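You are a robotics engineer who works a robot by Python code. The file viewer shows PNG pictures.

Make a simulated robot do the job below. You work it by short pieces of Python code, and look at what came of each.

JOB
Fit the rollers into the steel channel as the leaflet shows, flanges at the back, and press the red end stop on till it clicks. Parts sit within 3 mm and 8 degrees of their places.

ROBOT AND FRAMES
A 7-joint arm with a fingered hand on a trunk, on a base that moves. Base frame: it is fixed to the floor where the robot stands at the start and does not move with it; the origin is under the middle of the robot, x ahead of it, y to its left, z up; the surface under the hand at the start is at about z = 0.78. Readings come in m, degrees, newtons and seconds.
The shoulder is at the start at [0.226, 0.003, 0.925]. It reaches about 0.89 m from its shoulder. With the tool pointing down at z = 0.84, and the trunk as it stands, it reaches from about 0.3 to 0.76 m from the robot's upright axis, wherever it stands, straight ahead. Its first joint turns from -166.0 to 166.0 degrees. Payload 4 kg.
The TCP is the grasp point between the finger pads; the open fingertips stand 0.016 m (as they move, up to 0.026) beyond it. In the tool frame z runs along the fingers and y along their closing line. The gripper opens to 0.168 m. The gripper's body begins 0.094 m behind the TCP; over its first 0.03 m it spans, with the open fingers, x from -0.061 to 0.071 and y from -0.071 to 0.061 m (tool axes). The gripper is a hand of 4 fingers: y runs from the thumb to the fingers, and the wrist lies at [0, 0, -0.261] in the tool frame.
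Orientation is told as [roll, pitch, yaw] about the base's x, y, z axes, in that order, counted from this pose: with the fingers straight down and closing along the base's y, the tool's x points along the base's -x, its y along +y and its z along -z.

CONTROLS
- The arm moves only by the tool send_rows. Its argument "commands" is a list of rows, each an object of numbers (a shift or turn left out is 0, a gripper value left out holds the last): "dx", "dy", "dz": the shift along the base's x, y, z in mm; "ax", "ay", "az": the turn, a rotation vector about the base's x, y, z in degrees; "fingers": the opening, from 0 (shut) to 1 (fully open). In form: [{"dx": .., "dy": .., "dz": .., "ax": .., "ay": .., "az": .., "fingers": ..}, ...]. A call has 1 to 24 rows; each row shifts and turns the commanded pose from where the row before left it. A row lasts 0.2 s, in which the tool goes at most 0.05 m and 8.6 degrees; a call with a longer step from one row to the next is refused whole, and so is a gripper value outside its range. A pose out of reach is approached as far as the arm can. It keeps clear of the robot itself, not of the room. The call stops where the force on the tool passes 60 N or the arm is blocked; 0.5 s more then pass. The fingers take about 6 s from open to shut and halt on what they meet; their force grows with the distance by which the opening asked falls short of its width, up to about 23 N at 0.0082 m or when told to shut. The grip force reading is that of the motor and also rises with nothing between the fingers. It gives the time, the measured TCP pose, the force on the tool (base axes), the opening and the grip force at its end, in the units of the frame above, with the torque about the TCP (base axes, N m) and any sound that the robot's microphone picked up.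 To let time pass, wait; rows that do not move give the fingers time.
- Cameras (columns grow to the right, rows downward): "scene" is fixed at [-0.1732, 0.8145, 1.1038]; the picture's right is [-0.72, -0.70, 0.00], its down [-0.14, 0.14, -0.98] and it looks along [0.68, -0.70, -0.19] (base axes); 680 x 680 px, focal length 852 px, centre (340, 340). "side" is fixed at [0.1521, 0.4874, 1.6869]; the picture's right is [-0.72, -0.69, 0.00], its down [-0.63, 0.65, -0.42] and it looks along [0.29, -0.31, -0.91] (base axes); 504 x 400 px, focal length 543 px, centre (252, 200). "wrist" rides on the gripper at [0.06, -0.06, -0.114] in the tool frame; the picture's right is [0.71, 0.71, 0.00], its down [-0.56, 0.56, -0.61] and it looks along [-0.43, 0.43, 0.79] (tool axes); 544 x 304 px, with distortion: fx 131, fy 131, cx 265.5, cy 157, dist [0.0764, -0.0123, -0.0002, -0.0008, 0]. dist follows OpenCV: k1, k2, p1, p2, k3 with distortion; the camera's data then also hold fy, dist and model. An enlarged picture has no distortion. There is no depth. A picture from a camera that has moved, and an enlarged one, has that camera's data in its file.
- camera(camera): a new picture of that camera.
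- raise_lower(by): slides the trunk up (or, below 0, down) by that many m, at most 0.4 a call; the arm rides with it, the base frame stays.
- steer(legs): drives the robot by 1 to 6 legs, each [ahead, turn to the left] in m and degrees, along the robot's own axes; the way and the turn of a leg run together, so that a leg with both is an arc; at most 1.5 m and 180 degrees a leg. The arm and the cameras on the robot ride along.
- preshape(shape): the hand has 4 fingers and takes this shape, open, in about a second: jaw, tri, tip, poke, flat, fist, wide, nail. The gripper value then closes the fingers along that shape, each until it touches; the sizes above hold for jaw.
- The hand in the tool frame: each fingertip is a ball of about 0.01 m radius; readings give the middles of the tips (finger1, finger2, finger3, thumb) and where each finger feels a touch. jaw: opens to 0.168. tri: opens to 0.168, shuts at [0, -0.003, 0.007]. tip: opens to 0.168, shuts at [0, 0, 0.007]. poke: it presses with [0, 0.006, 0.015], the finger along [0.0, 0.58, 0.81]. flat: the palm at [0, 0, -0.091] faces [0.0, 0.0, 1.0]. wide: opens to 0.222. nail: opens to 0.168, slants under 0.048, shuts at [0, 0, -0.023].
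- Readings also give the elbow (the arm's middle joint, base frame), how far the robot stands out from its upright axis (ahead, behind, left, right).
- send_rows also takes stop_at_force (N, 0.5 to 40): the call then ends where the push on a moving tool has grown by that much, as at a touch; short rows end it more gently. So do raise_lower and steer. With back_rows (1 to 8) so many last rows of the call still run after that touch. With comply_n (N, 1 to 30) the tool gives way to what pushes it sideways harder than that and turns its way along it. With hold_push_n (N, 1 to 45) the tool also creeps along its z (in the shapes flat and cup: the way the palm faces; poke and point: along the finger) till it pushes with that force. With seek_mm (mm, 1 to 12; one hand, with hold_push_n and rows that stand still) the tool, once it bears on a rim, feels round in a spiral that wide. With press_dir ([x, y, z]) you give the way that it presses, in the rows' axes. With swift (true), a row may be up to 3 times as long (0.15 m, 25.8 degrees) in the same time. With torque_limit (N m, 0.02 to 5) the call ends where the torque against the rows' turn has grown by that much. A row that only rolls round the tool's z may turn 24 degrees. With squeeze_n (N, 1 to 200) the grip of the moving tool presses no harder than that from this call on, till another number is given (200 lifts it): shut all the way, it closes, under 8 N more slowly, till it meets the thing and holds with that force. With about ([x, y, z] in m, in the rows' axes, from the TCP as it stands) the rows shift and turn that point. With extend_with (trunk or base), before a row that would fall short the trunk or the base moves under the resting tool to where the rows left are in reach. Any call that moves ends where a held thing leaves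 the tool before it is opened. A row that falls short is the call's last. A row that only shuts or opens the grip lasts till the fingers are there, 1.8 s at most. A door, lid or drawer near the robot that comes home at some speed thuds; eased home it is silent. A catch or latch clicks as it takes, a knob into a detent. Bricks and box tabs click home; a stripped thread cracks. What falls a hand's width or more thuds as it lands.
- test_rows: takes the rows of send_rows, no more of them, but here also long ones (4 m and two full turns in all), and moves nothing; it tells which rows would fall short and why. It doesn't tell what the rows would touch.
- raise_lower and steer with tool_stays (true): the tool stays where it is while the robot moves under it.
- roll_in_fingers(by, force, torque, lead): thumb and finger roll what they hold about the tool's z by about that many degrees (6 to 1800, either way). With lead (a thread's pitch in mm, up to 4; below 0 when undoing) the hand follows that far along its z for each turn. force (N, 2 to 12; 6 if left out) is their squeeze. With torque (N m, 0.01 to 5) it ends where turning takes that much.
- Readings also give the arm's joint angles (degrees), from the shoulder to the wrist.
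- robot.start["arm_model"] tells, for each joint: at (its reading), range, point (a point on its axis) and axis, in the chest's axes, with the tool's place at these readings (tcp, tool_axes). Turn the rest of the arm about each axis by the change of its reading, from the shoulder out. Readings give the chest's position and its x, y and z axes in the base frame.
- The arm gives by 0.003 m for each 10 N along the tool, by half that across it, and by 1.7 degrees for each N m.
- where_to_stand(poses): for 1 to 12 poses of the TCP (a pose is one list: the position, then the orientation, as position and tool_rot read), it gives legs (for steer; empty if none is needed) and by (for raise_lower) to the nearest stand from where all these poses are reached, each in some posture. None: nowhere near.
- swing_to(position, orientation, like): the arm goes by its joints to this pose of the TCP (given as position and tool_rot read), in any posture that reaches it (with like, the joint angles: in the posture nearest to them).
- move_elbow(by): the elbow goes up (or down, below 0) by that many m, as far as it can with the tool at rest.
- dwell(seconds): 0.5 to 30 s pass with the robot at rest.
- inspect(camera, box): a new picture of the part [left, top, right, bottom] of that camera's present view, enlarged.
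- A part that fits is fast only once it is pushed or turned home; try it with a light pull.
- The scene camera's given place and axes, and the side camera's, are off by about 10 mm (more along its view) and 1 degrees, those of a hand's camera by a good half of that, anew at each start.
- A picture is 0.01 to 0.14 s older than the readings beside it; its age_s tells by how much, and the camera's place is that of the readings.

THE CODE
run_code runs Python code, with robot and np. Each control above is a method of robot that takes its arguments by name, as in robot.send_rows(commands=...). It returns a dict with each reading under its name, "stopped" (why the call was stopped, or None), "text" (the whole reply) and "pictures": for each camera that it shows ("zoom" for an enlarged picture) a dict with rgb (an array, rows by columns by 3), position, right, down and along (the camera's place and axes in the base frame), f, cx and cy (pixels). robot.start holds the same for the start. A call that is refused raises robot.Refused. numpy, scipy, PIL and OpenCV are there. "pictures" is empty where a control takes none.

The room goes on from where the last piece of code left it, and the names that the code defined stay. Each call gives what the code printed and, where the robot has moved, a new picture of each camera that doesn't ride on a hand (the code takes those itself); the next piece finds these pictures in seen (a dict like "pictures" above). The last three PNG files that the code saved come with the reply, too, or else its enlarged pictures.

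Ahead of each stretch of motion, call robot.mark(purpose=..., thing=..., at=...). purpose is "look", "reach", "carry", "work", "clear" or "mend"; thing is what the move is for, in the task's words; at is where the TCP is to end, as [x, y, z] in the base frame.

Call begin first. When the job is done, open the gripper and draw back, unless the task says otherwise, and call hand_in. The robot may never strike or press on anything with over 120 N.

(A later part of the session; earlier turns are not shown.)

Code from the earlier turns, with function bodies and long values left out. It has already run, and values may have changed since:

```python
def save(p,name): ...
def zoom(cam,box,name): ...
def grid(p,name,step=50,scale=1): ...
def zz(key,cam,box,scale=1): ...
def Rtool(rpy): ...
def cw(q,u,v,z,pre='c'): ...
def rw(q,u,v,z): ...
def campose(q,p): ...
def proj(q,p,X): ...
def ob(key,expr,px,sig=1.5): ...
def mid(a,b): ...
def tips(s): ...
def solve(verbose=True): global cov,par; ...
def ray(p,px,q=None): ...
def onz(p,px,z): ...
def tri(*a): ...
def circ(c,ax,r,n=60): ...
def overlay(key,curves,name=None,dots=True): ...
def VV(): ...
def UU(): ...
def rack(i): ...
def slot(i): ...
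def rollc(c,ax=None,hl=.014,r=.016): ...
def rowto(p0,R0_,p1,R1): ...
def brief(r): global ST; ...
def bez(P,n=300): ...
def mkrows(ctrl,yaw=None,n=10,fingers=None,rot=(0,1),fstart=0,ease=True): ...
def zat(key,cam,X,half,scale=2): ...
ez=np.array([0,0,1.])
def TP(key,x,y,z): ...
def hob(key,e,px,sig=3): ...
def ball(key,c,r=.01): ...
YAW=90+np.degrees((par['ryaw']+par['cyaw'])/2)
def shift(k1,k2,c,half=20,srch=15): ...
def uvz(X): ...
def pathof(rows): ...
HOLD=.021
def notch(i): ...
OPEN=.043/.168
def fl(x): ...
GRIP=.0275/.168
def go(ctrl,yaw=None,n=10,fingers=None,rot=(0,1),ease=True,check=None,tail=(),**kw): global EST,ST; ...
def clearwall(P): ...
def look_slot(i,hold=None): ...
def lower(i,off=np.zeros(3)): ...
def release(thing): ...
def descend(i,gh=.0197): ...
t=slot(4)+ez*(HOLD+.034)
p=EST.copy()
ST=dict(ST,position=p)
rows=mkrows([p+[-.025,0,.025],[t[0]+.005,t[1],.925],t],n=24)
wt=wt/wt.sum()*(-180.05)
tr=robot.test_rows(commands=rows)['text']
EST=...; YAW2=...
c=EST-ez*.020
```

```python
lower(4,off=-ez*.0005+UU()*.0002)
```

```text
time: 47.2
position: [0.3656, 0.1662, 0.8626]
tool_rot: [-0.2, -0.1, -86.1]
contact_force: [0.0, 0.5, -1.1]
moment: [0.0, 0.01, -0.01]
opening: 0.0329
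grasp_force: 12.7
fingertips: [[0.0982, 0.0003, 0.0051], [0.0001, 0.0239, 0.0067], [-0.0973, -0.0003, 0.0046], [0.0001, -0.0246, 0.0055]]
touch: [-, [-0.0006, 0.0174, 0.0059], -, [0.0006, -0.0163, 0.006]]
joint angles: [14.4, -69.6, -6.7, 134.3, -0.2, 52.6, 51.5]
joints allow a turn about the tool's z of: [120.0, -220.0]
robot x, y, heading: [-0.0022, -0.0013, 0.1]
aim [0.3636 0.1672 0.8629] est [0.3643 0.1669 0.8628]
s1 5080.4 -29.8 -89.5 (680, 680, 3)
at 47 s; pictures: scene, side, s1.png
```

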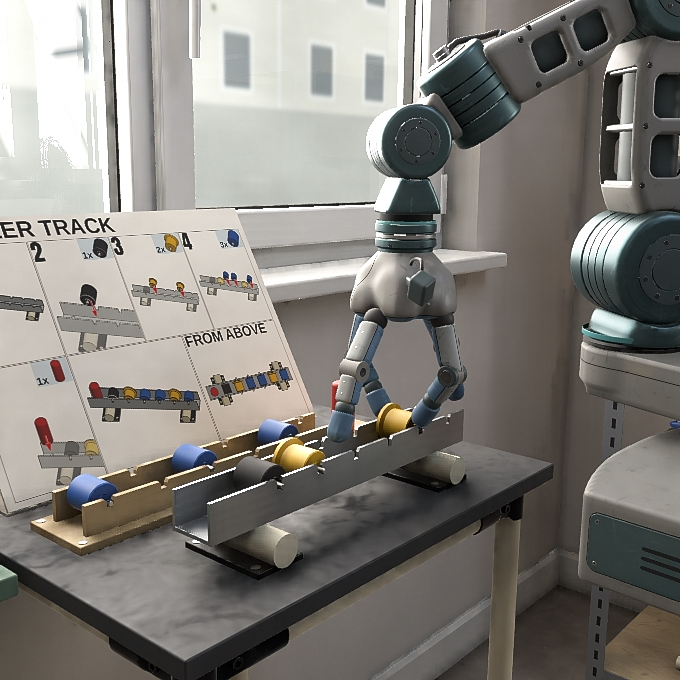

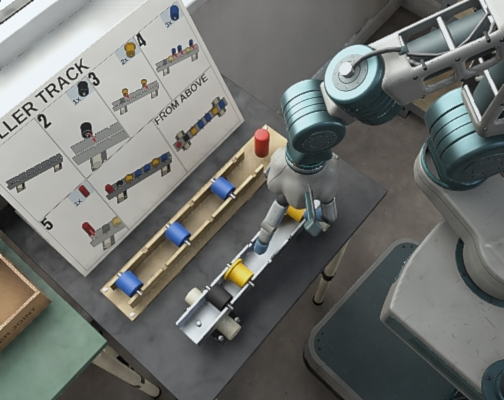

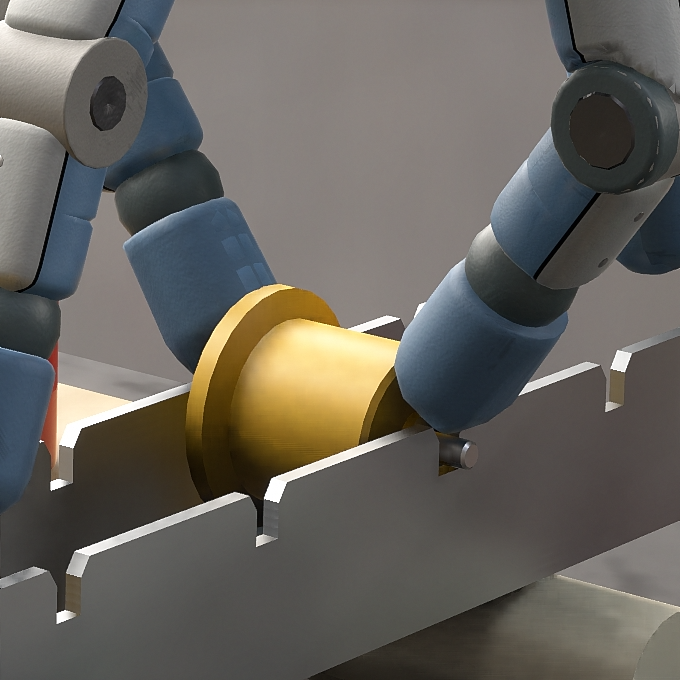

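```python
release('second yellow roller')
if ST['grasp_force']<3 and ST['opening']>.0345:
    go([EST+ez*.03,EST+ez*.045+VV()*.015-UU()*.012],n=5)
    g=rack(0)+ez*.0197; h=g+ez*.022
    robot.mark(purpose='reach',thing='first blue roller',at=fl(g))
    brief(robot.preshape(shape='jaw'))
    go([[h[0]-.02,h[1]-.03,.92],[h[0],h[1],.905],h],yaw=YAW2,n=20,fingers=OPEN)
    zat('n1','scene',rack(0)+ez*.03,75,1); zat('n2','side',slot(4),60,1)
    if not ST['stopped'] and abs(ST['opening']-.043)<.003: descend(0)
```

```text
time: 48.0
position: [0.3656, 0.166, 0.8626]
tool_rot: [-0.2, -0.1, -86.1]
contact_force: [0.5, 0.2, 0.1]
mean force: [-0.11, 0.33, -0.07]
moment: [0.02, 0.0, -0.04]
opening: 0.0362
grasp_force: 0.1
fingertips: [[0.0982, 0.0003, 0.0051], [0.0002, 0.0266, 0.006], [-0.0973, -0.0003, 0.0046], [0.0, -0.0266, 0.0059]]
joint angles: [14.4, -69.6, -6.7, 134.3, -0.1, 52.6, 51.5]
joints allow a turn about the tool's z of: [120.0, -220.0]
robot x, y, heading: [-0.0022, -0.0013, 0.1]
released
time: 49.5
position: [0.3792, 0.1804, 0.9077]
tool_rot: [-0.2, -0.1, -86.1]
contact_force: [-0.5, 0.2, -0.1]
moment: [0.01, -0.03, -0.01]
opening: 0.036
grasp_force: 0.1
fingertips: [[0.1251, 0.0001, -0.0123], [0.0, 0.0284, 0.0066], [-0.1238, 0.0004, -0.0112], [0.0005, -0.0274, 0.0062]]
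joint angles: [13.0, -67.0, -8.1, 125.8, -0.2, 62.5, 50.3]
joints allow a turn about the tool's z of: [130.0, -220.0]
robot x, y, heading: [-0.0022, -0.0013, 0.1]
aim [0.3785 0.1798 0.9078] est [0.3788 0.18   0.9078]
time: 50.4
position: [0.3791, 0.1803, 0.9076]
tool_rot: [-0.2, -0.1, -86.1]
contact_force: [0.7, -0.1, -0.4]
moment: [-0.01, -0.02, 0.0]
opening: 0.1681
grasp_force: 0.1
fingertips: [[0.0934, -0.0002, 0.0069], [-0.0002, 0.0919, 0.0072], [-0.0942, 0.0, 0.0071], [0.0002, -0.0924, 0.0066]]
joint angles: [13.0, -67.0, -8.1, 125.8, -0.2, 62.5, 50.3]
robot x, y, heading: [-0.0022, -0.0013, 0.1]
time: 54.9
position: [0.4812, 0.4508, 0.8548]
tool_rot: [-0.1, 0.0, -86.5]
contact_force: [-0.6, 0.0, 0.9]
moment: [-0.01, -0.01, 0.0]
opening: 0.0425
grasp_force: 0.0
fingertips: [[0.0311, 0.0001, 0.0058], [0.0002, 0.0314, 0.0067], [-0.031, 0.0001, 0.0074], [-0.0006, -0.0309, 0.0069]]
joint angles: [-16.6, -40.4, 41.0, 69.0, -0.2, 70.0, 53.8]
joints allow a turn about the tool's z of: [120.0, -300.0]
robot x, y, heading: [-0.0022, -0.0013, 0.1]
aim [0.4811 0.4505 0.855 ] est [0.4812 0.4506 0.8549]
n1 3861.1 1468.8 -217.6 (680, 680, 3)
n2 2279.0 63.0 160.1 (400, 504, 3)
time: 56.3
position: [0.4826, 0.4516, 0.8321]
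tool_rot: [-0.1, 0.0, -86.5]
contact_force: [-0.1, -0.6, 0.8]
moment: [-0.01, 0.01, -0.01]
opening: 0.0425
grasp_force: 0.1
fingertips: [[0.0311, 0.0001, 0.0058], [0.0002, 0.0314, 0.0067], [-0.031, 0.0001, 0.0074], [-0.0006, -0.0309, 0.0069]]
joint angles: [-16.2, -40.8, 42.8, 70.4, -0.2, 66.8, 53.8]
joints allow a turn about the tool's z of: [120.0, -230.0]
robot x, y, heading: [-0.0022, -0.0013, 0.1]
aim [0.4811 0.4505 0.833 ] est [0.4816 0.4509 0.8327]
l1 5080.4 1825.3 -459.3 (680, 680, 3)
l3 447.4 271.7 208.4 (307, 544, 3)
at 56 s; pictures: scene, side, n2.png, l3.png, l1.png
```

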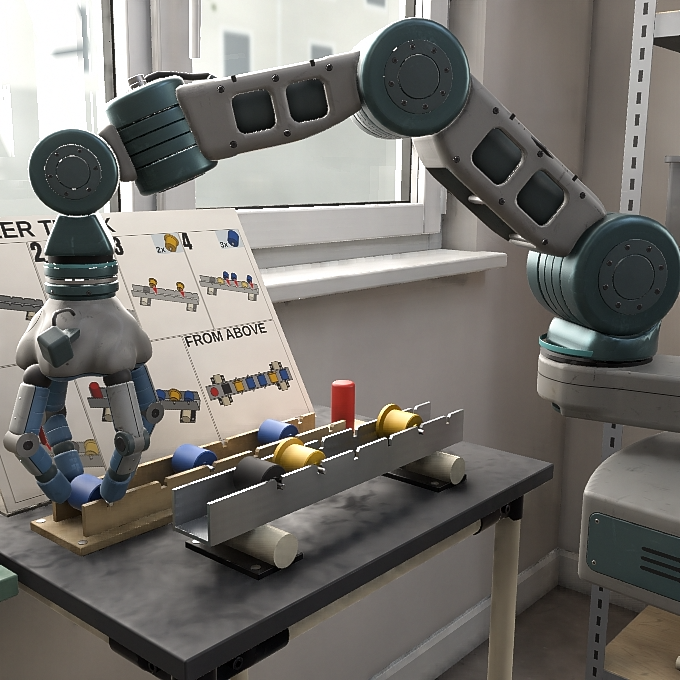

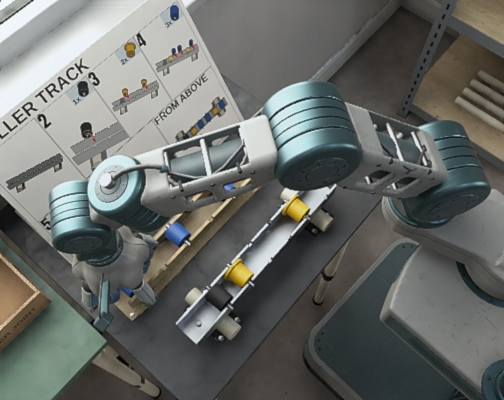

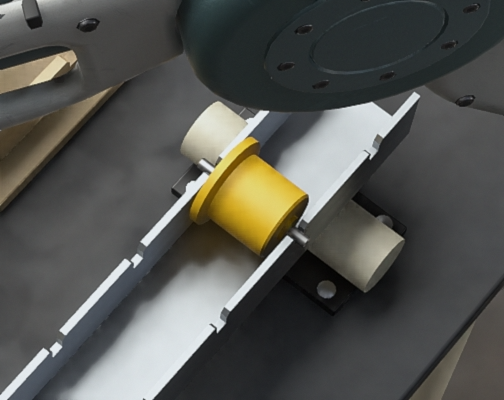

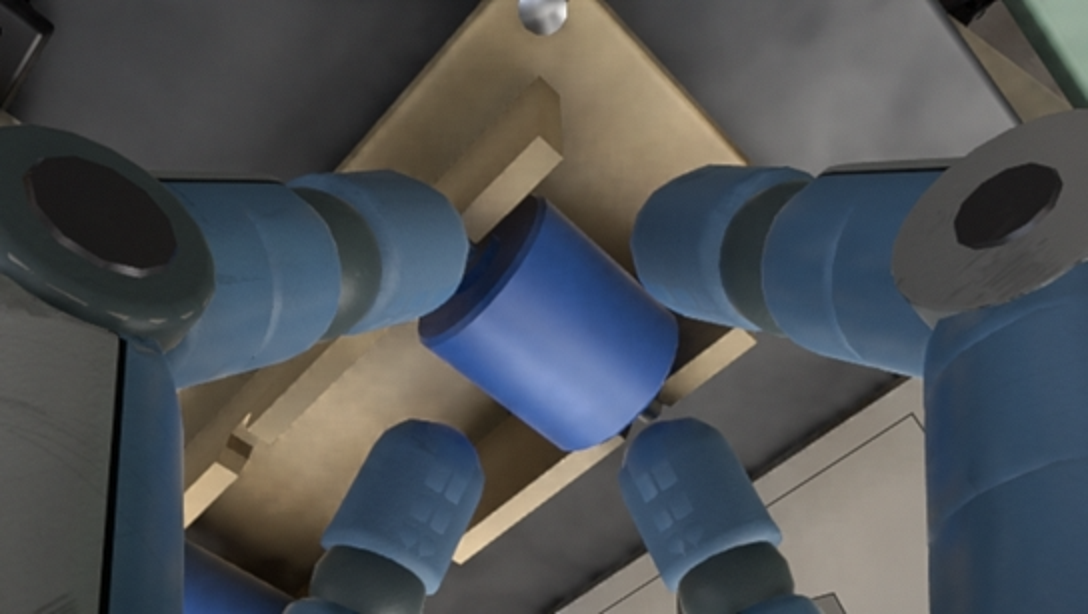

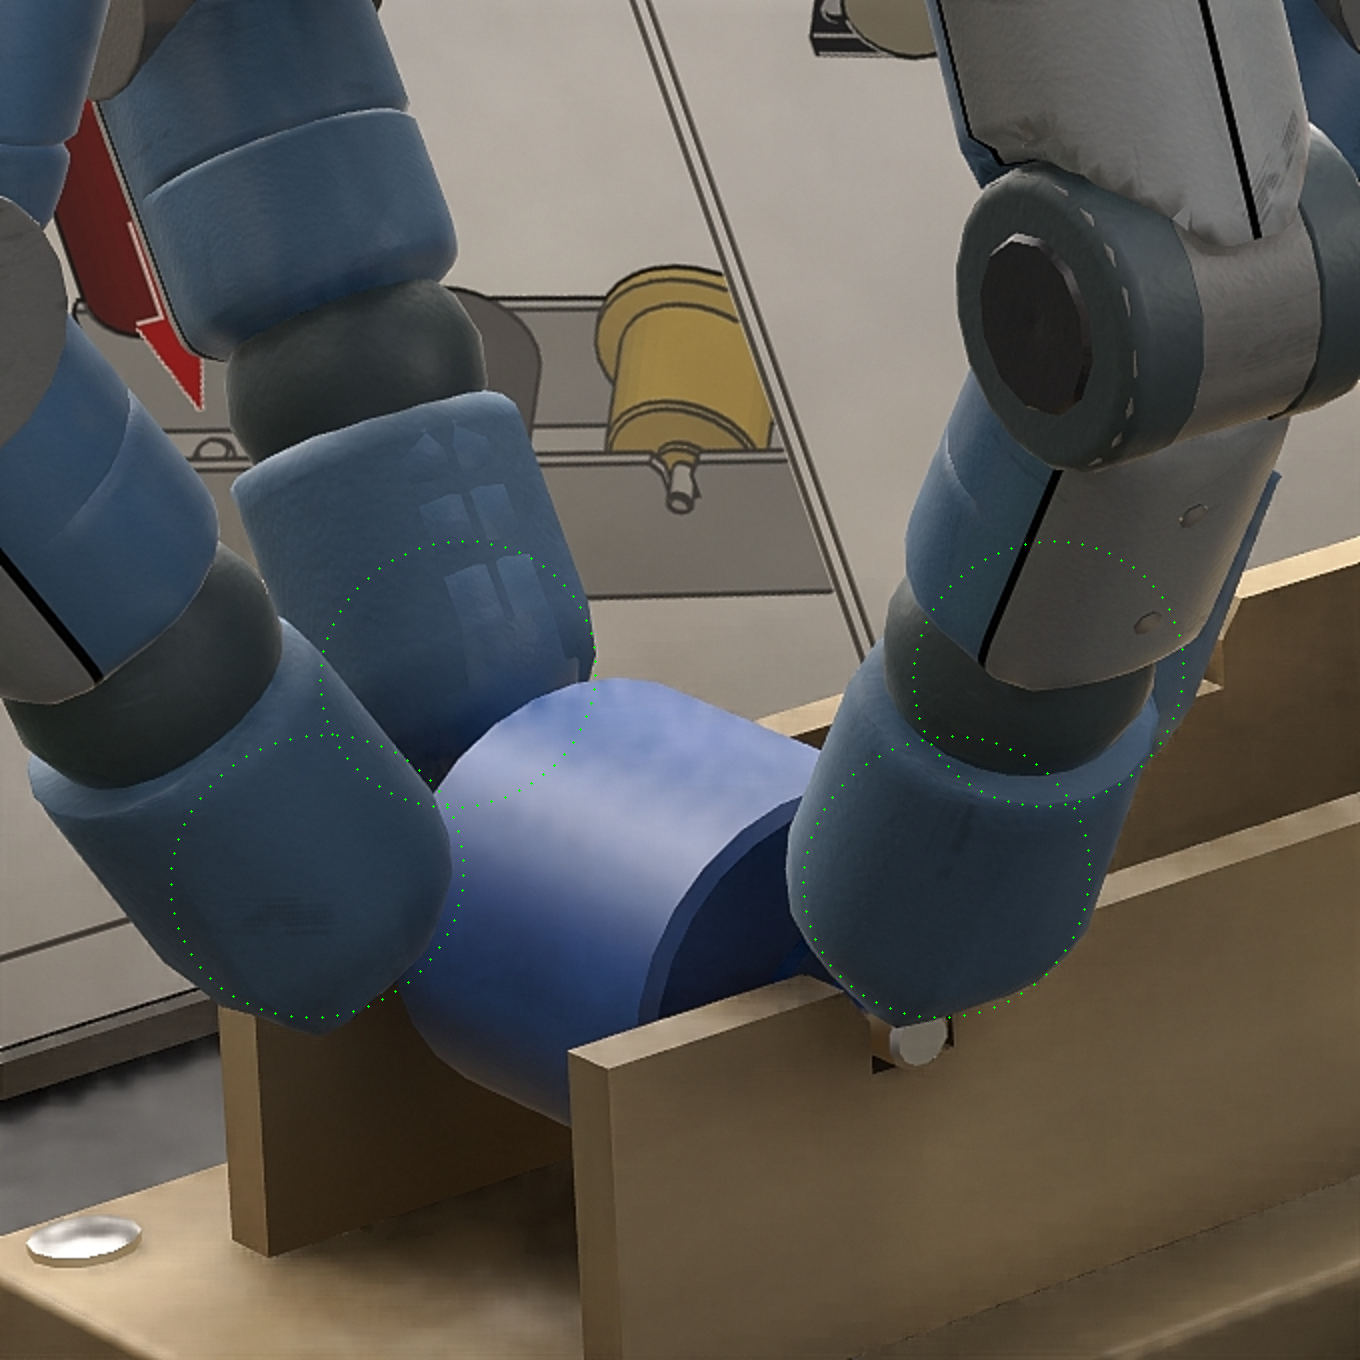

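```python
FILLED=[0,1,4]
def clearall(P):
    clearwall(P)
    for u,v,z in P:
        if abs(v)<.05:
            for j in FILLED:
                s=uvz(slot(j)); assert np.hypot(u-s[0],z-HOLD-s[2])>.047,(j,u,v,z)
def grip(d=(0,0,0)):
    global EST
    brief(robot.send_rows(commands=[dict(dx=d[0],dy=d[1],dz=d[2],fingers=GRIP),dict(fingers=GRIP),{},{},{}]))
    EST=.7*(EST+np.array(d)/1000)+.3*np.array(ST['position'])
    return .029<ST['opening']<.036 and ST['grasp_force']>6
def carry(i,thing):
    t=slot(i)+ez*(HOLD+.022); p=EST
    robot.mark(purpose='carry',thing=thing,at=fl(slot(i)+ez*HOLD))
    go([[p[0],p[1],.925],[(p[0]+t[0])/2,(p[1]+t[1])/2,.925],[t[0],t[1],.95],t],n=14,check=clearall)
    look_slot(i)
if grip((-.5,-.4,.5)): carry(2,'first blue roller')
else: zat('m1','scene',rack(0)+ez*.02,57)
```

```text
time: 58.3
position: [0.4825, 0.4517, 0.8323]
tool_rot: [0.0, 0.0, -86.4]
contact_force: [0.2, 0.7, 0.2]
mean force: [-0.14, 0.06, 0.06]
moment: [-0.03, 0.0, 0.01]
opening: 0.0314
grasp_force: 11.6
fingertips: [[0.0143, 0.0003, 0.0005], [-0.0006, 0.0253, 0.0069], [-0.0139, -0.0006, 0.0005], [0.0002, -0.025, 0.0058]]
touch: [[0.0136, 0.0013, 0.0118], [0.0031, 0.0245, 0.0159], [-0.0116, -0.0007, 0.0109], [0.0042, -0.0247, 0.0159]]
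joint angles: [-16.2, -40.9, 42.7, 70.5, 0.0, 66.8, 53.7]
joints allow a turn about the tool's z of: [120.0, -230.0]
robot x, y, heading: [-0.0022, -0.0013, 0.1]
time: 61.5
position: [0.3558, 0.2671, 0.8864]
tool_rot: [0.0, 0.0, -86.5]
contact_force: [-0.6, -0.1, -0.3]
moment: [0.02, 0.0, -0.04]
opening: 0.0315
grasp_force: 10.8
fingertips: [[0.0143, 0.0003, 0.0005], [0.0, 0.0243, 0.0058], [-0.0139, -0.0006, 0.0005], [0.0004, -0.0226, 0.006]]
touch: [[0.0117, -0.0009, 0.0115], [0.0011, 0.0174, 0.006], [-0.012, 0.0002, 0.0113], [0.0005, -0.0157, 0.0056]]
joint angles: [1.7, -66.1, 0.5, 121.2, -0.1, 58.3, 61.1]
joints allow a turn about the tool's z of: [110.0, -230.0]
robot x, y, heading: [-0.0022, -0.0013, 0.1]
aim [0.3573 0.2672 0.8854] est [0.3567 0.2672 0.8857]
s1 5080.4 357.9 -161.1 (680, 680, 3)
s3 447.4 271.7 208.4 (307, 544, 3)
offset [ 0.     -0.0005  0.0224]
at 62 s; pictures: scene, side, s3.png, s1.png
```

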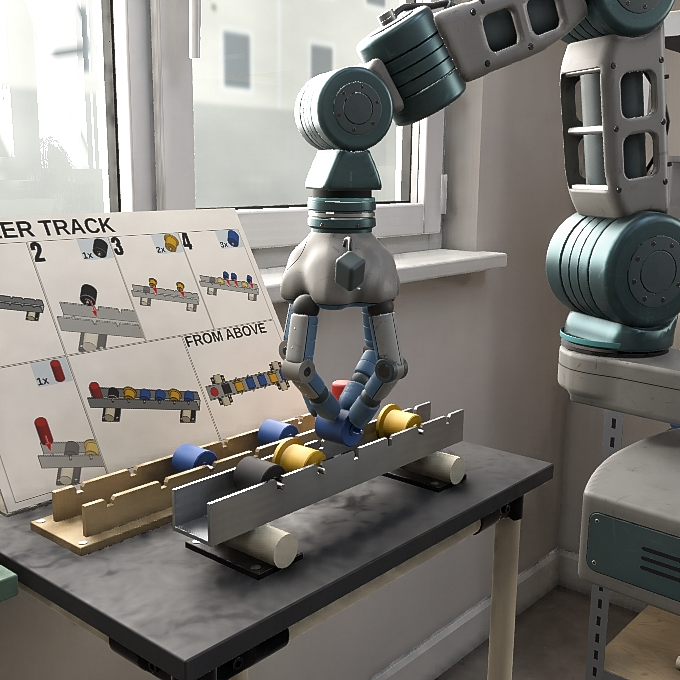

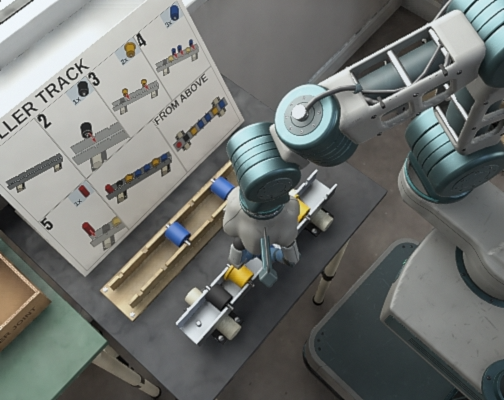

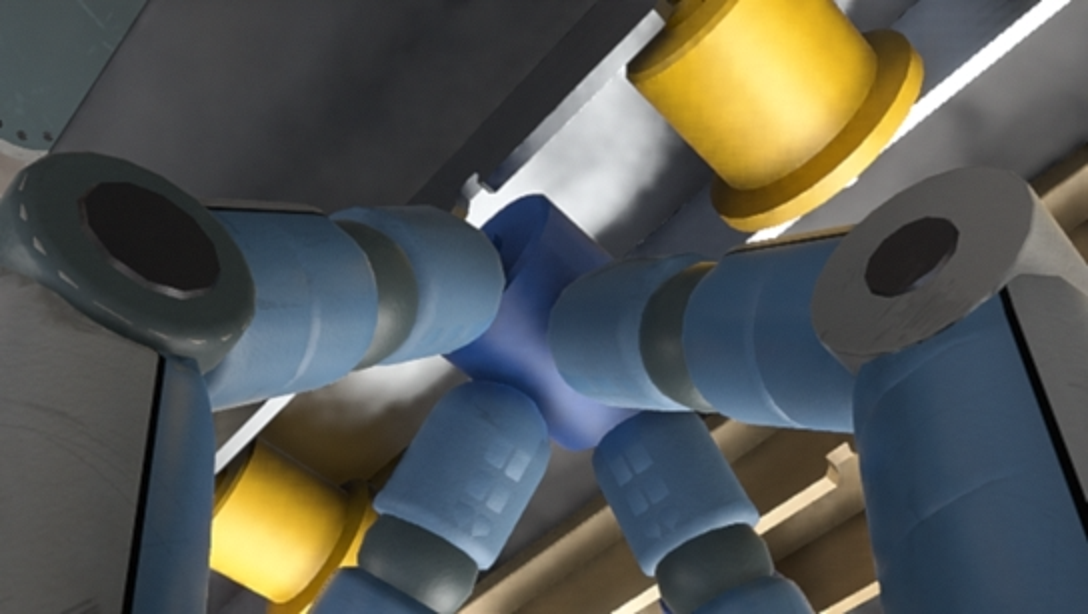

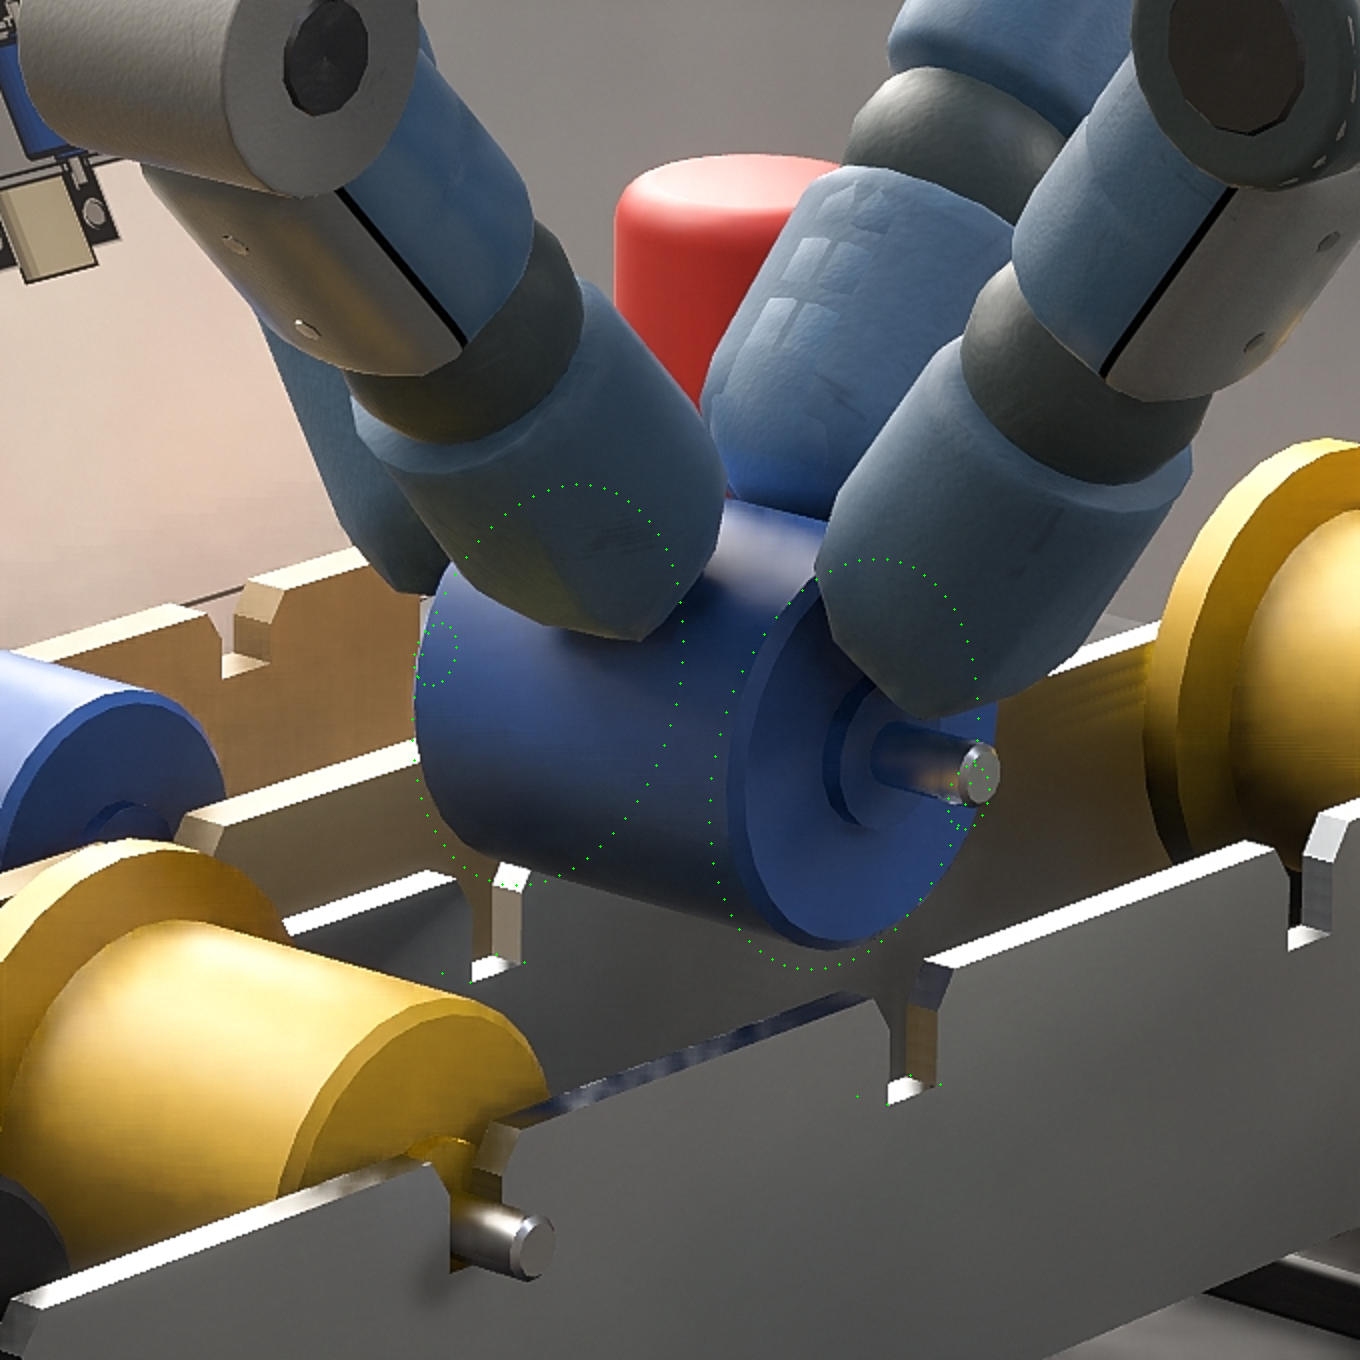

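```python
lower(2,off=-ez*.0005-UU()*.0007+VV()*.0003)
```

```text
time: 62.9
position: [0.3564, 0.268, 0.8622]
tool_rot: [-0.1, 0.0, -86.5]
contact_force: [0.1, 0.2, -0.1]
moment: [-0.01, 0.01, 0.01]
opening: 0.0315
grasp_force: 10.7
fingertips: [[0.0143, 0.0003, 0.0005], [0.0, 0.0243, 0.0058], [-0.0139, -0.0006, 0.0005], [0.0004, -0.0226, 0.006]]
touch: [[0.0118, -0.0005, 0.0119], [0.0007, 0.0178, 0.0055], [-0.013, -0.0014, 0.0101], [-0.0004, -0.0166, 0.0059]]
joint angles: [1.7, -66.0, 3.2, 123.3, -0.1, 53.5, 61.0]
joints allow a turn about the tool's z of: [110.0, -230.0]
robot x, y, heading: [-0.0022, -0.0013, 0.1]
aim [0.3575 0.2679 0.8629] est [0.3571 0.268  0.8627]
s1 5080.4 357.9 -226.7 (680, 680, 3)
at 63 s; pictures: scene, side, s1.png
```

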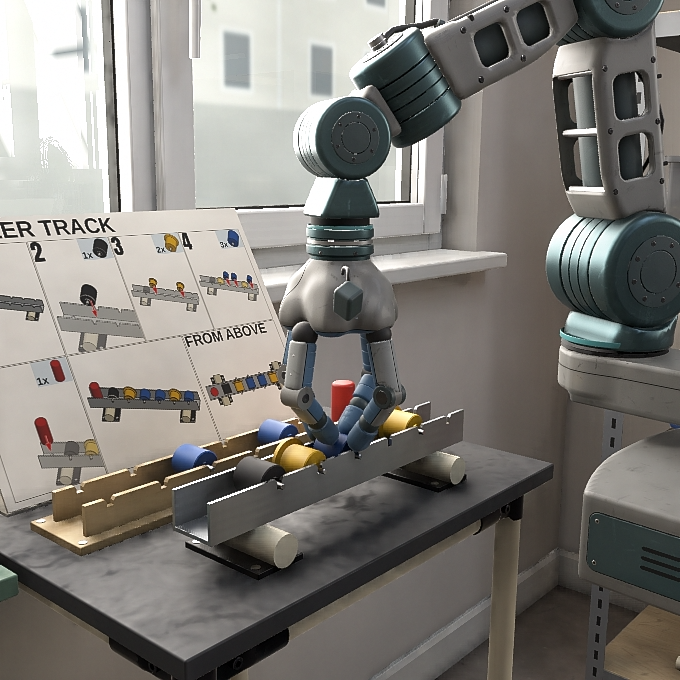

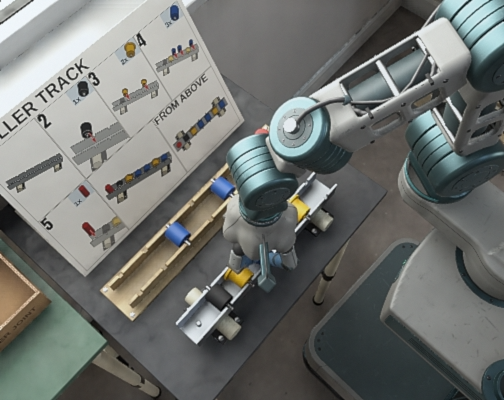

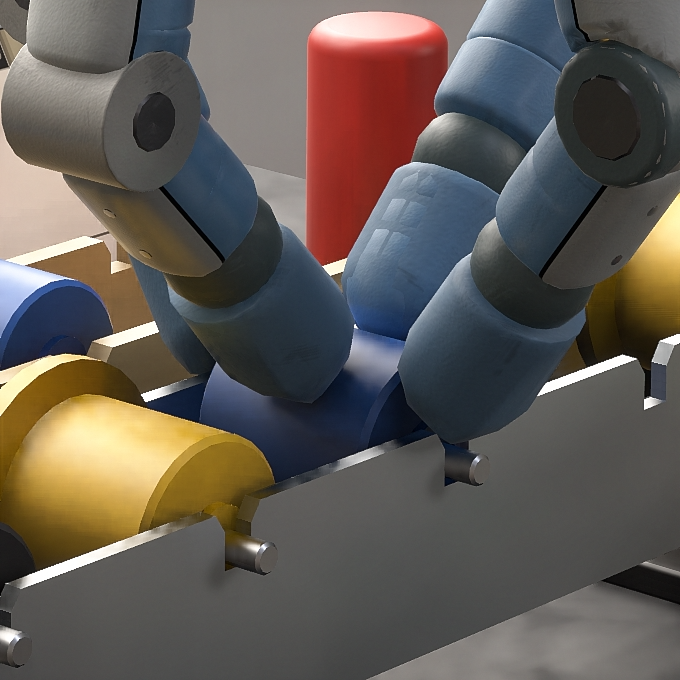

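```python
def go(ctrl,yaw=None,n=10,fingers=None,rot=(0,1),ease=True,check=None,tail=(),fstart=0,**kw):
    global EST,ST
    ST=dict(ST,position=EST.copy())
    rows=mkrows(ctrl,yaw=yaw,n=n,fingers=fingers,rot=rot,ease=ease,fstart=fstart)+list(tail); P=pathof(rows)
    if check: check(np.array([uvz(x) for x in P]))
    r=robot.send_rows(commands=rows,**kw); brief(r); m=np.array(r['position'])
    EST=m if (r['stopped'] or np.linalg.norm(m-P[-1])>.004) else .65*P[-1]+.35*m
    print('aim',P[-1],'est',EST); return r
def riseok(P):
    s=uvz(EST); assert all(np.hypot(u-s[0],v-s[1])<.002 for u,v,z in P[:4] if z<.880),P
def reach(i,thing):
    g=rack(i)+ez*.02; h=g+ez*.022; p=EST
    robot.mark(purpose='reach',thing=thing,at=fl(g))
    go([[p[0],p[1],.895],[p[0],p[1],.93],[h[0],h[1],.915],h],n=11,fingers=OPEN,fstart=3,check=riseok)
    if not ST['stopped'] and abs(ST['opening']-.043)<.003: descend(i,.02)
release('first blue roller'); FILLED.append(2)
if ST['grasp_force']<3 and ST['opening']>.0345:
    reach(2,'second blue roller'); zat('n2','side',slot(2),60,1)
```

```text
time: 64.1
position: [0.3565, 0.2682, 0.8627]
tool_rot: [0.0, 0.1, -86.5]
contact_force: [0.3, 0.1, 0.6]
mean force: [-0.11, -0.32, -0.13]
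moment: [-0.01, 0.06, 0.03]
opening: 0.037
grasp_force: 0.0
fingertips: [[0.0182, 0.0005, 0.0019], [0.0, 0.0263, 0.0066], [-0.0181, 0.0005, 0.0021], [0.0003, -0.0257, 0.0061]]
joint angles: [1.7, -66.0, 3.2, 123.3, -0.1, 53.5, 61.0]
joints allow a turn about the tool's z of: [110.0, -230.0]
robot x, y, heading: [-0.0022, -0.0013, 0.1]
released
time: 66.7
position: [0.4883, 0.3355, 0.8546]
tool_rot: [-0.1, 0.0, -86.5]
contact_force: [0.7, -0.2, 0.5]
moment: [0.01, -0.01, 0.01]
opening: 0.0432
grasp_force: 0.1
fingertips: [[0.0307, -0.0001, 0.0059], [0.0, 0.0311, 0.007], [-0.0307, -0.0002, 0.0054], [0.0, -0.0301, 0.0072]]
joint angles: [-2.1, -49.2, 27.2, 91.4, -0.2, 61.4, 48.1]
joints allow a turn about the tool's z of: [130.0, -220.0]
robot x, y, heading: [-0.0022, -0.0013, 0.1]
aim [0.4886 0.3346 0.8553] est [0.4885 0.3349 0.855 ]
time: 68.4
position: [0.4879, 0.335, 0.8334]
tool_rot: [0.0, 0.1, -86.5]
contact_force: [-0.3, -0.1, -0.4]
moment: [0.04, 0.01, -0.01]
opening: 0.0432
grasp_force: 0.1
fingertips: [[0.0307, -0.0001, 0.0059], [0.0, 0.0311, 0.007], [-0.0307, -0.0002, 0.0054], [0.0, -0.0301, 0.0072]]
joint angles: [-1.8, -49.5, 29.2, 92.9, -0.1, 57.9, 48.0]
joints allow a turn about the tool's z of: [130.0, -220.0]
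robot x, y, heading: [-0.0022, -0.0013, 0.1]
aim [0.4886 0.3346 0.8333] est [0.4883 0.3348 0.8333]
l1 5080.4 1210.9 -274.4 (680, 680, 3)
l3 447.4 271.7 208.4 (307, 544, 3)
n2 2279.0 222.6 -16.3 (400, 504, 3)
at 68 s; pictures: scene, side, l3.png, l1.png, n2.png
```

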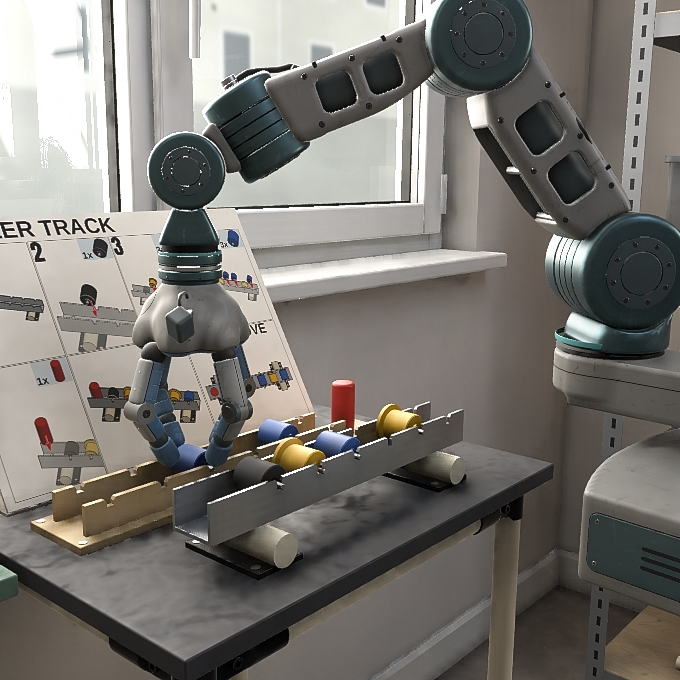

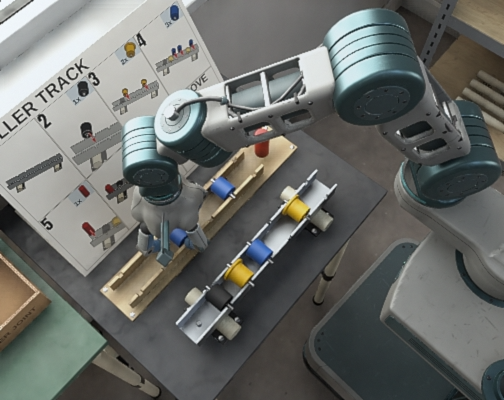

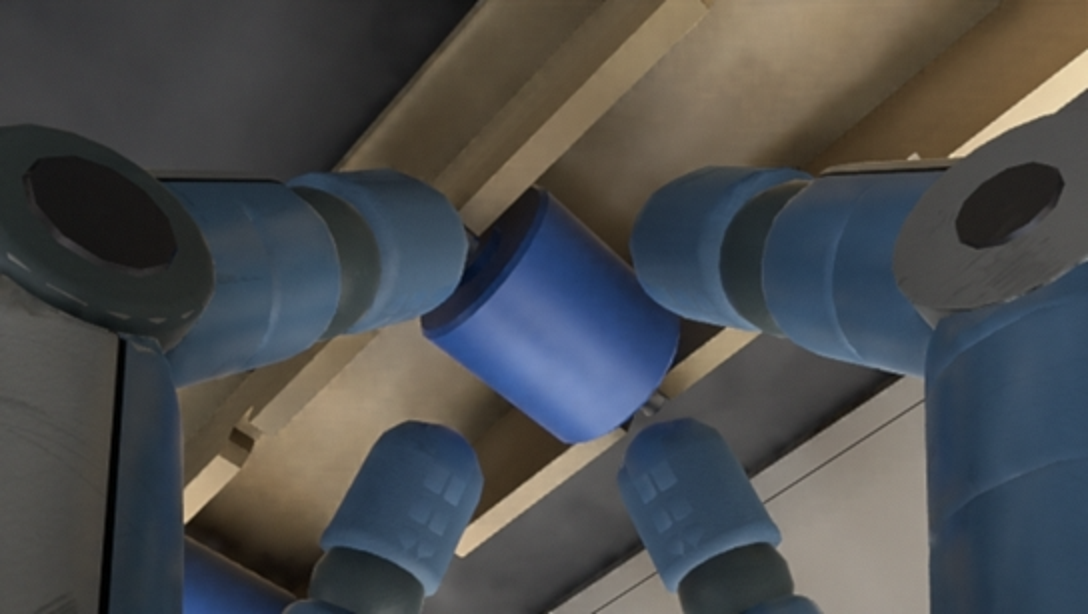

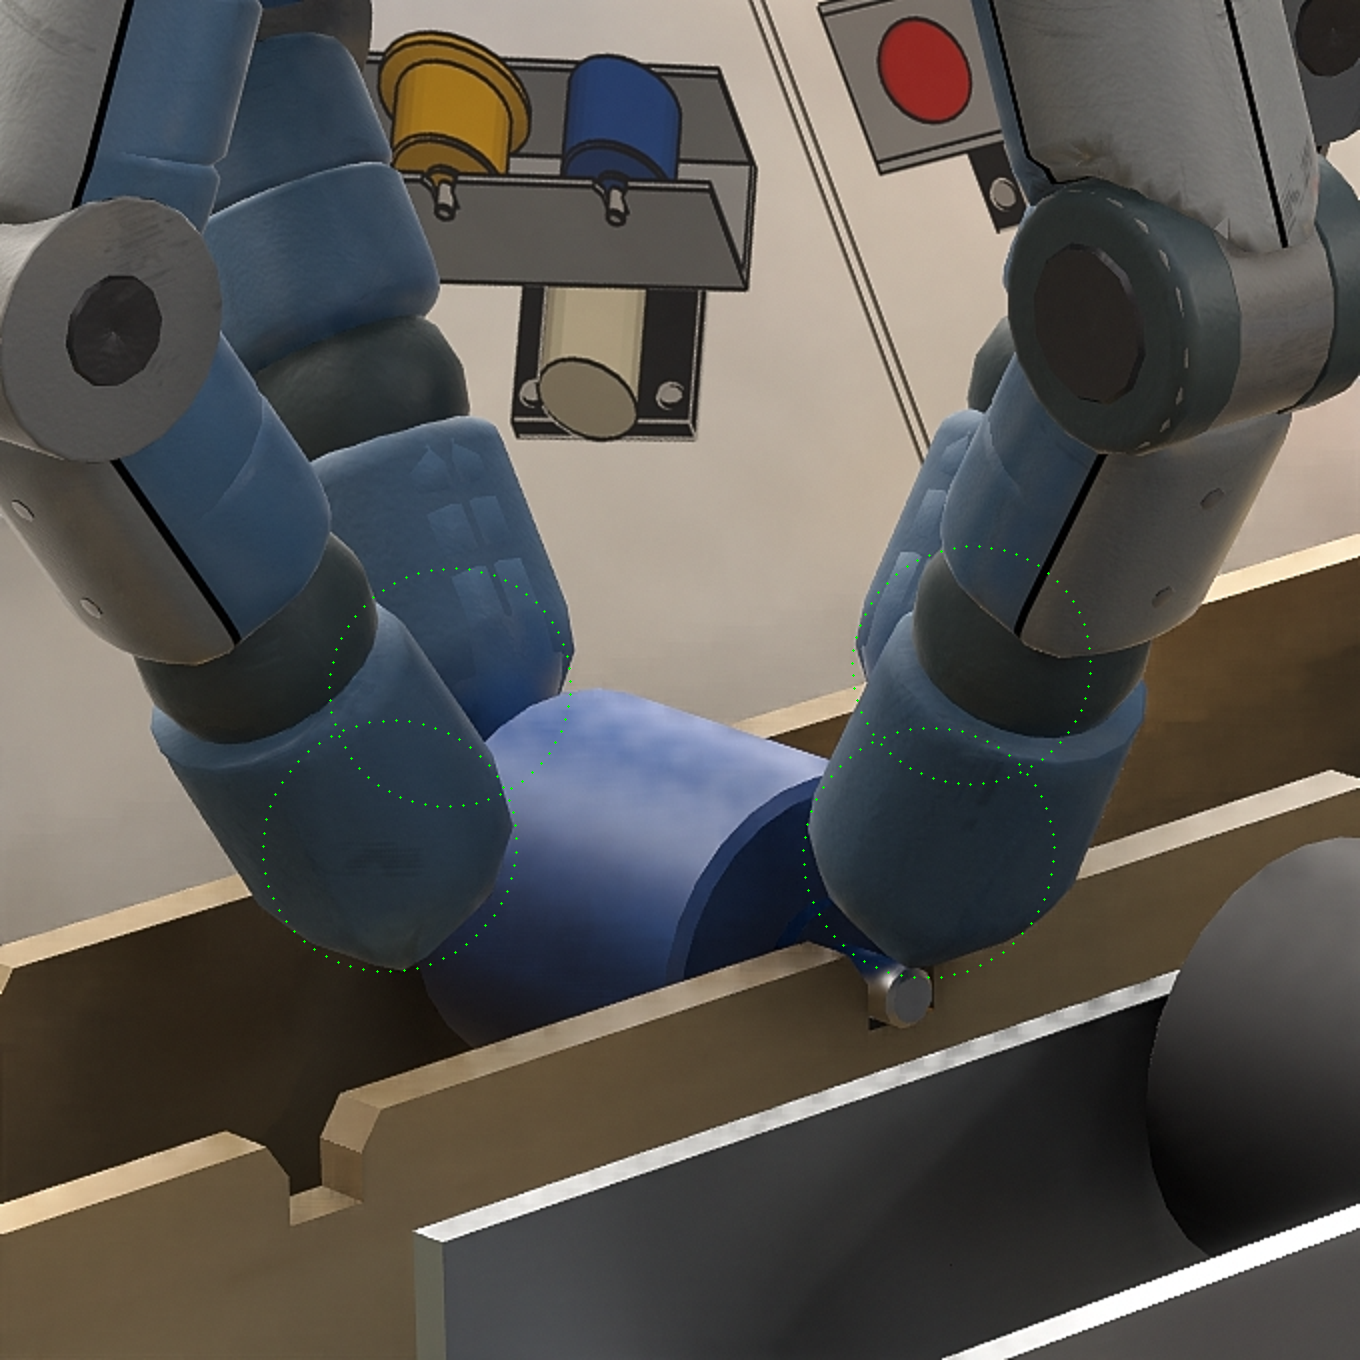

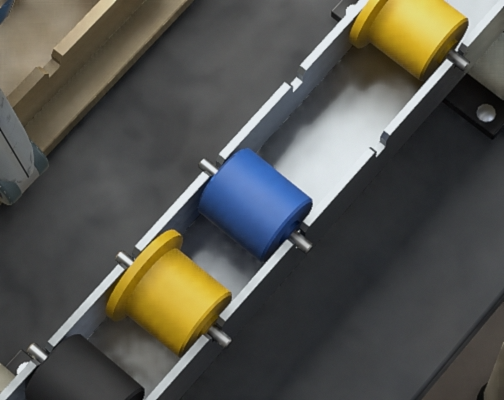

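```python
if grip((.2,.2,-.7)): carry(3,'second blue roller')
else: zat('m1','scene',rack(2)+ez*.02,57)
```

```text
time: 70.6
position: [0.4881, 0.3353, 0.8332]
tool_rot: [0.0, 0.1, -86.5]
contact_force: [-0.2, 0.5, 0.3]
mean force: [0.06, -0.04, 0.31]
moment: [0.0, 0.01, 0.02]
opening: 0.0293
grasp_force: 5.3
fingertips: [[0.0166, -0.0004, 0.0029], [0.0002, 0.0247, 0.006], [-0.0167, 0.0001, 0.0032], [0.0003, -0.0235, 0.0068]]
touch: [-, [0.0001, 0.0179, 0.0062], -, [0.0, -0.0182, 0.0077]]
joint angles: [-1.8, -49.5, 29.2, 92.8, -0.2, 57.9, 48.0]
joints allow a turn about the tool's z of: [130.0, -220.0]
robot x, y, heading: [-0.0022, -0.0013, 0.1]
m1 5080.4 1210.9 -274.4 (680, 680, 3)
at 71 s; pictures: scene, side, m1.png
```

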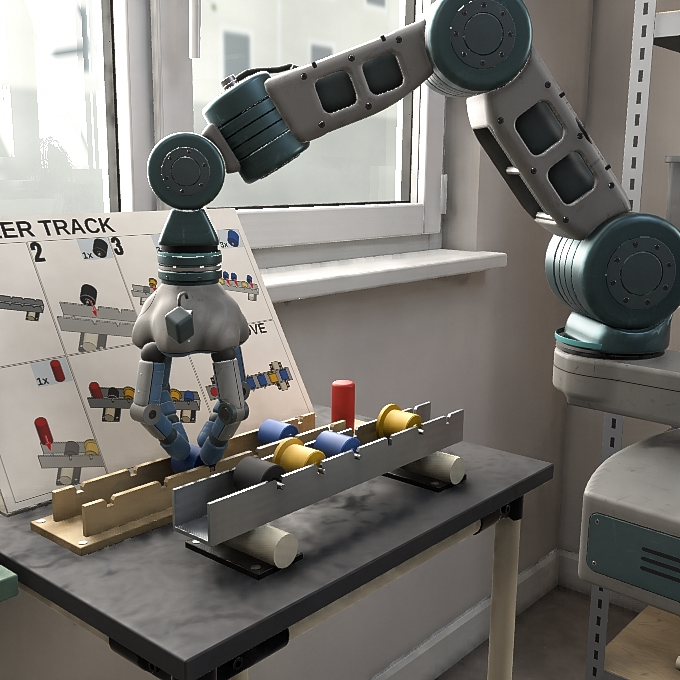

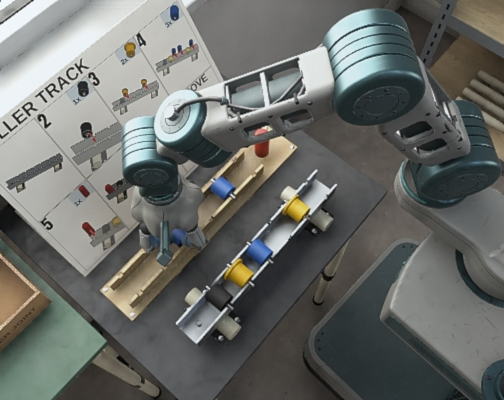

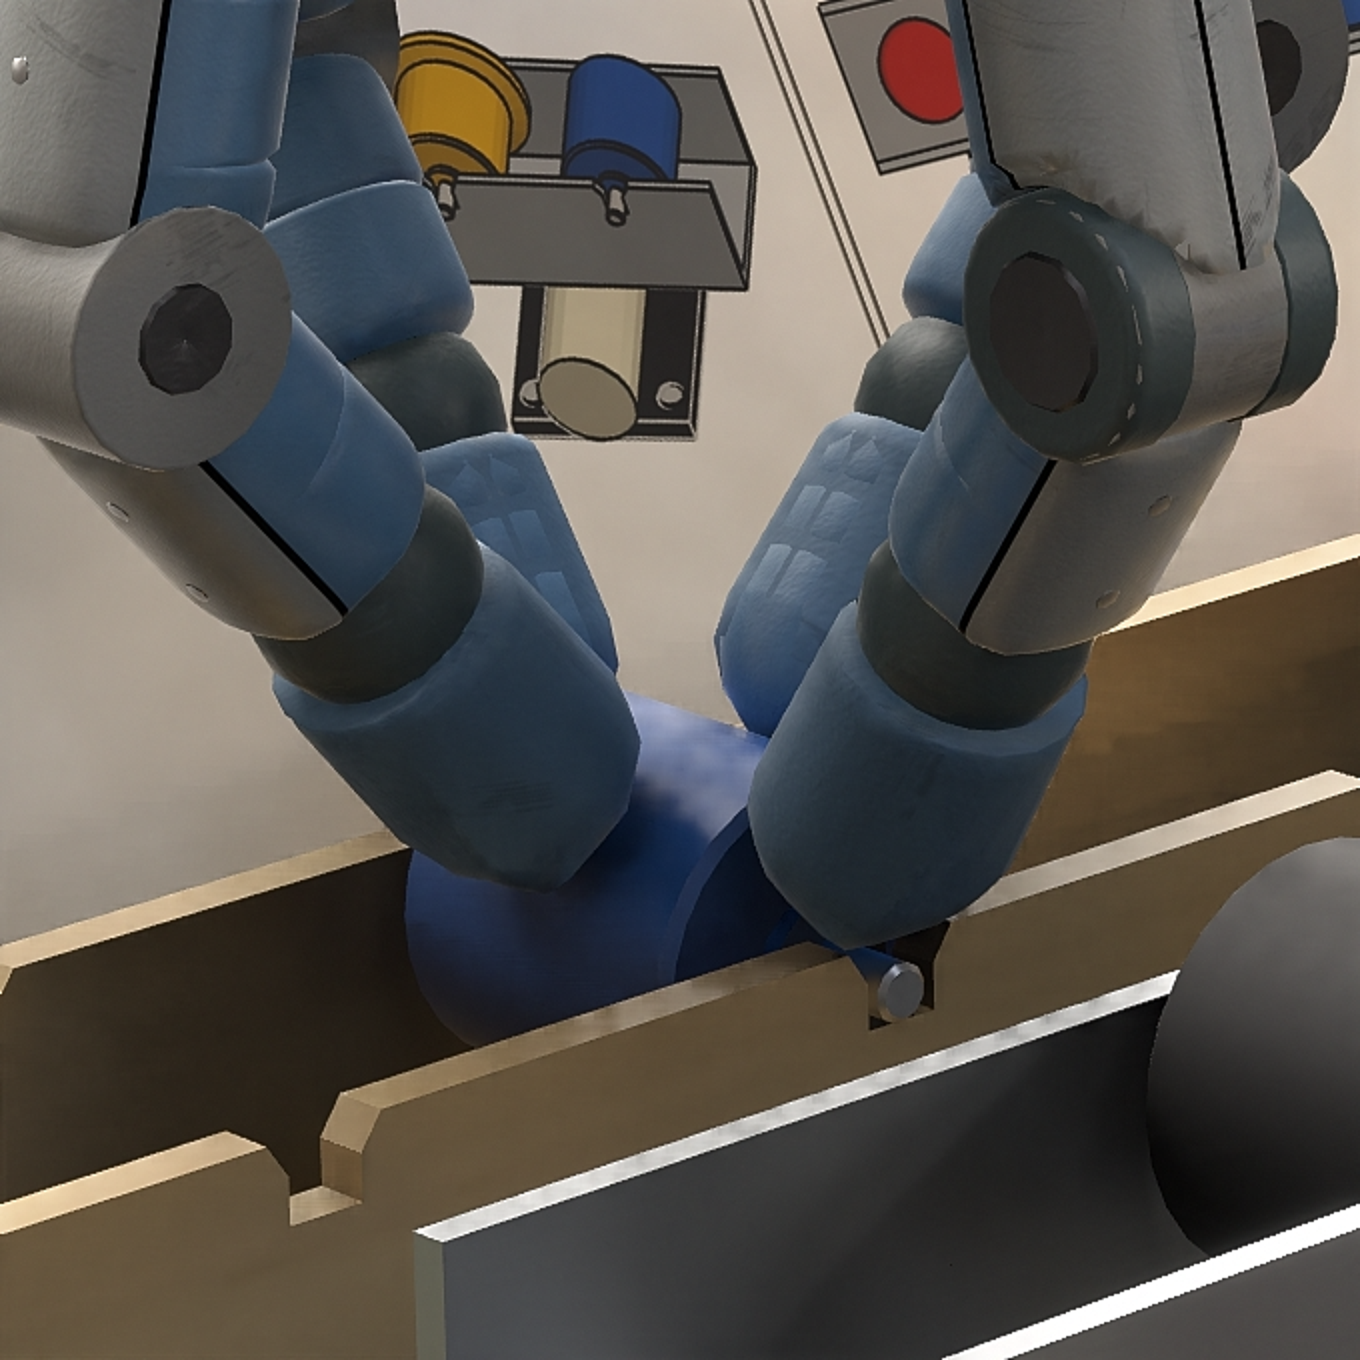

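```python
brief(robot.send_rows(commands=[dict(fingers=.0245/.168),{}]))
if .028<ST['opening']<.036 and ST['grasp_force']>7: carry(3,'second blue roller')
else: zat('m1','scene',rack(2)+ez*.02,57)
```

```text
time: 71.5
position: [0.488, 0.3353, 0.8332]
tool_rot: [0.0, 0.1, -86.5]
contact_force: [0.2, 0.2, 1.2]
mean force: [-0.23, -0.15, 0.8]
moment: [0.0, -0.04, 0.02]
opening: 0.0292
grasp_force: 14.4
fingertips: [[0.0132, 0.0001, 0.0005], [0.0002, 0.0242, 0.0061], [-0.0134, 0.0002, 0.0006], [-0.0006, -0.0232, 0.0049]]
touch: [[0.0116, 0.0, 0.0118], [0.0003, 0.0175, 0.0054], [-0.0117, 0.0001, 0.0125], [-0.0005, -0.0165, 0.0065]]
joint angles: [-1.8, -49.5, 29.2, 92.8, -0.1, 57.9, 48.0]
joints allow a turn about the tool's z of: [130.0, -220.0]
robot x, y, heading: [-0.0022, -0.0013, 0.1]
time: 74.9
position: [0.3603, 0.2153, 0.885]
tool_rot: [0.0, 0.1, -86.5]
contact_force: [-0.3, 0.2, -0.1]
moment: [-0.01, -0.02, -0.01]
opening: 0.0297
grasp_force: 14.1
fingertips: [[0.0132, 0.0001, 0.0005], [0.0002, 0.0242, 0.0061], [-0.0134, 0.0002, 0.0006], [-0.0006, -0.0232, 0.0049]]
touch: [[0.012, -0.0006, 0.0121], [0.0006, 0.0174, 0.0067], [-0.0118, -0.0014, 0.0113], [0.0001, -0.0159, 0.006]]
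joint angles: [7.0, -66.9, -5.4, 127.8, -0.1, 57.6, 56.6]
joints allow a turn about the tool's z of: [120.0, -230.0]
robot x, y, heading: [-0.0022, -0.0013, 0.1]
aim [0.3604 0.2173 0.8854] est [0.3604 0.2166 0.8853]
s1 5080.4 155.1 -95.4 (680, 680, 3)
s3 447.4 271.7 208.4 (307, 544, 3)
offset [ 0.0007 -0.0001  0.0219]
at 75 s; pictures: scene, side, s3.png, s1.png
```

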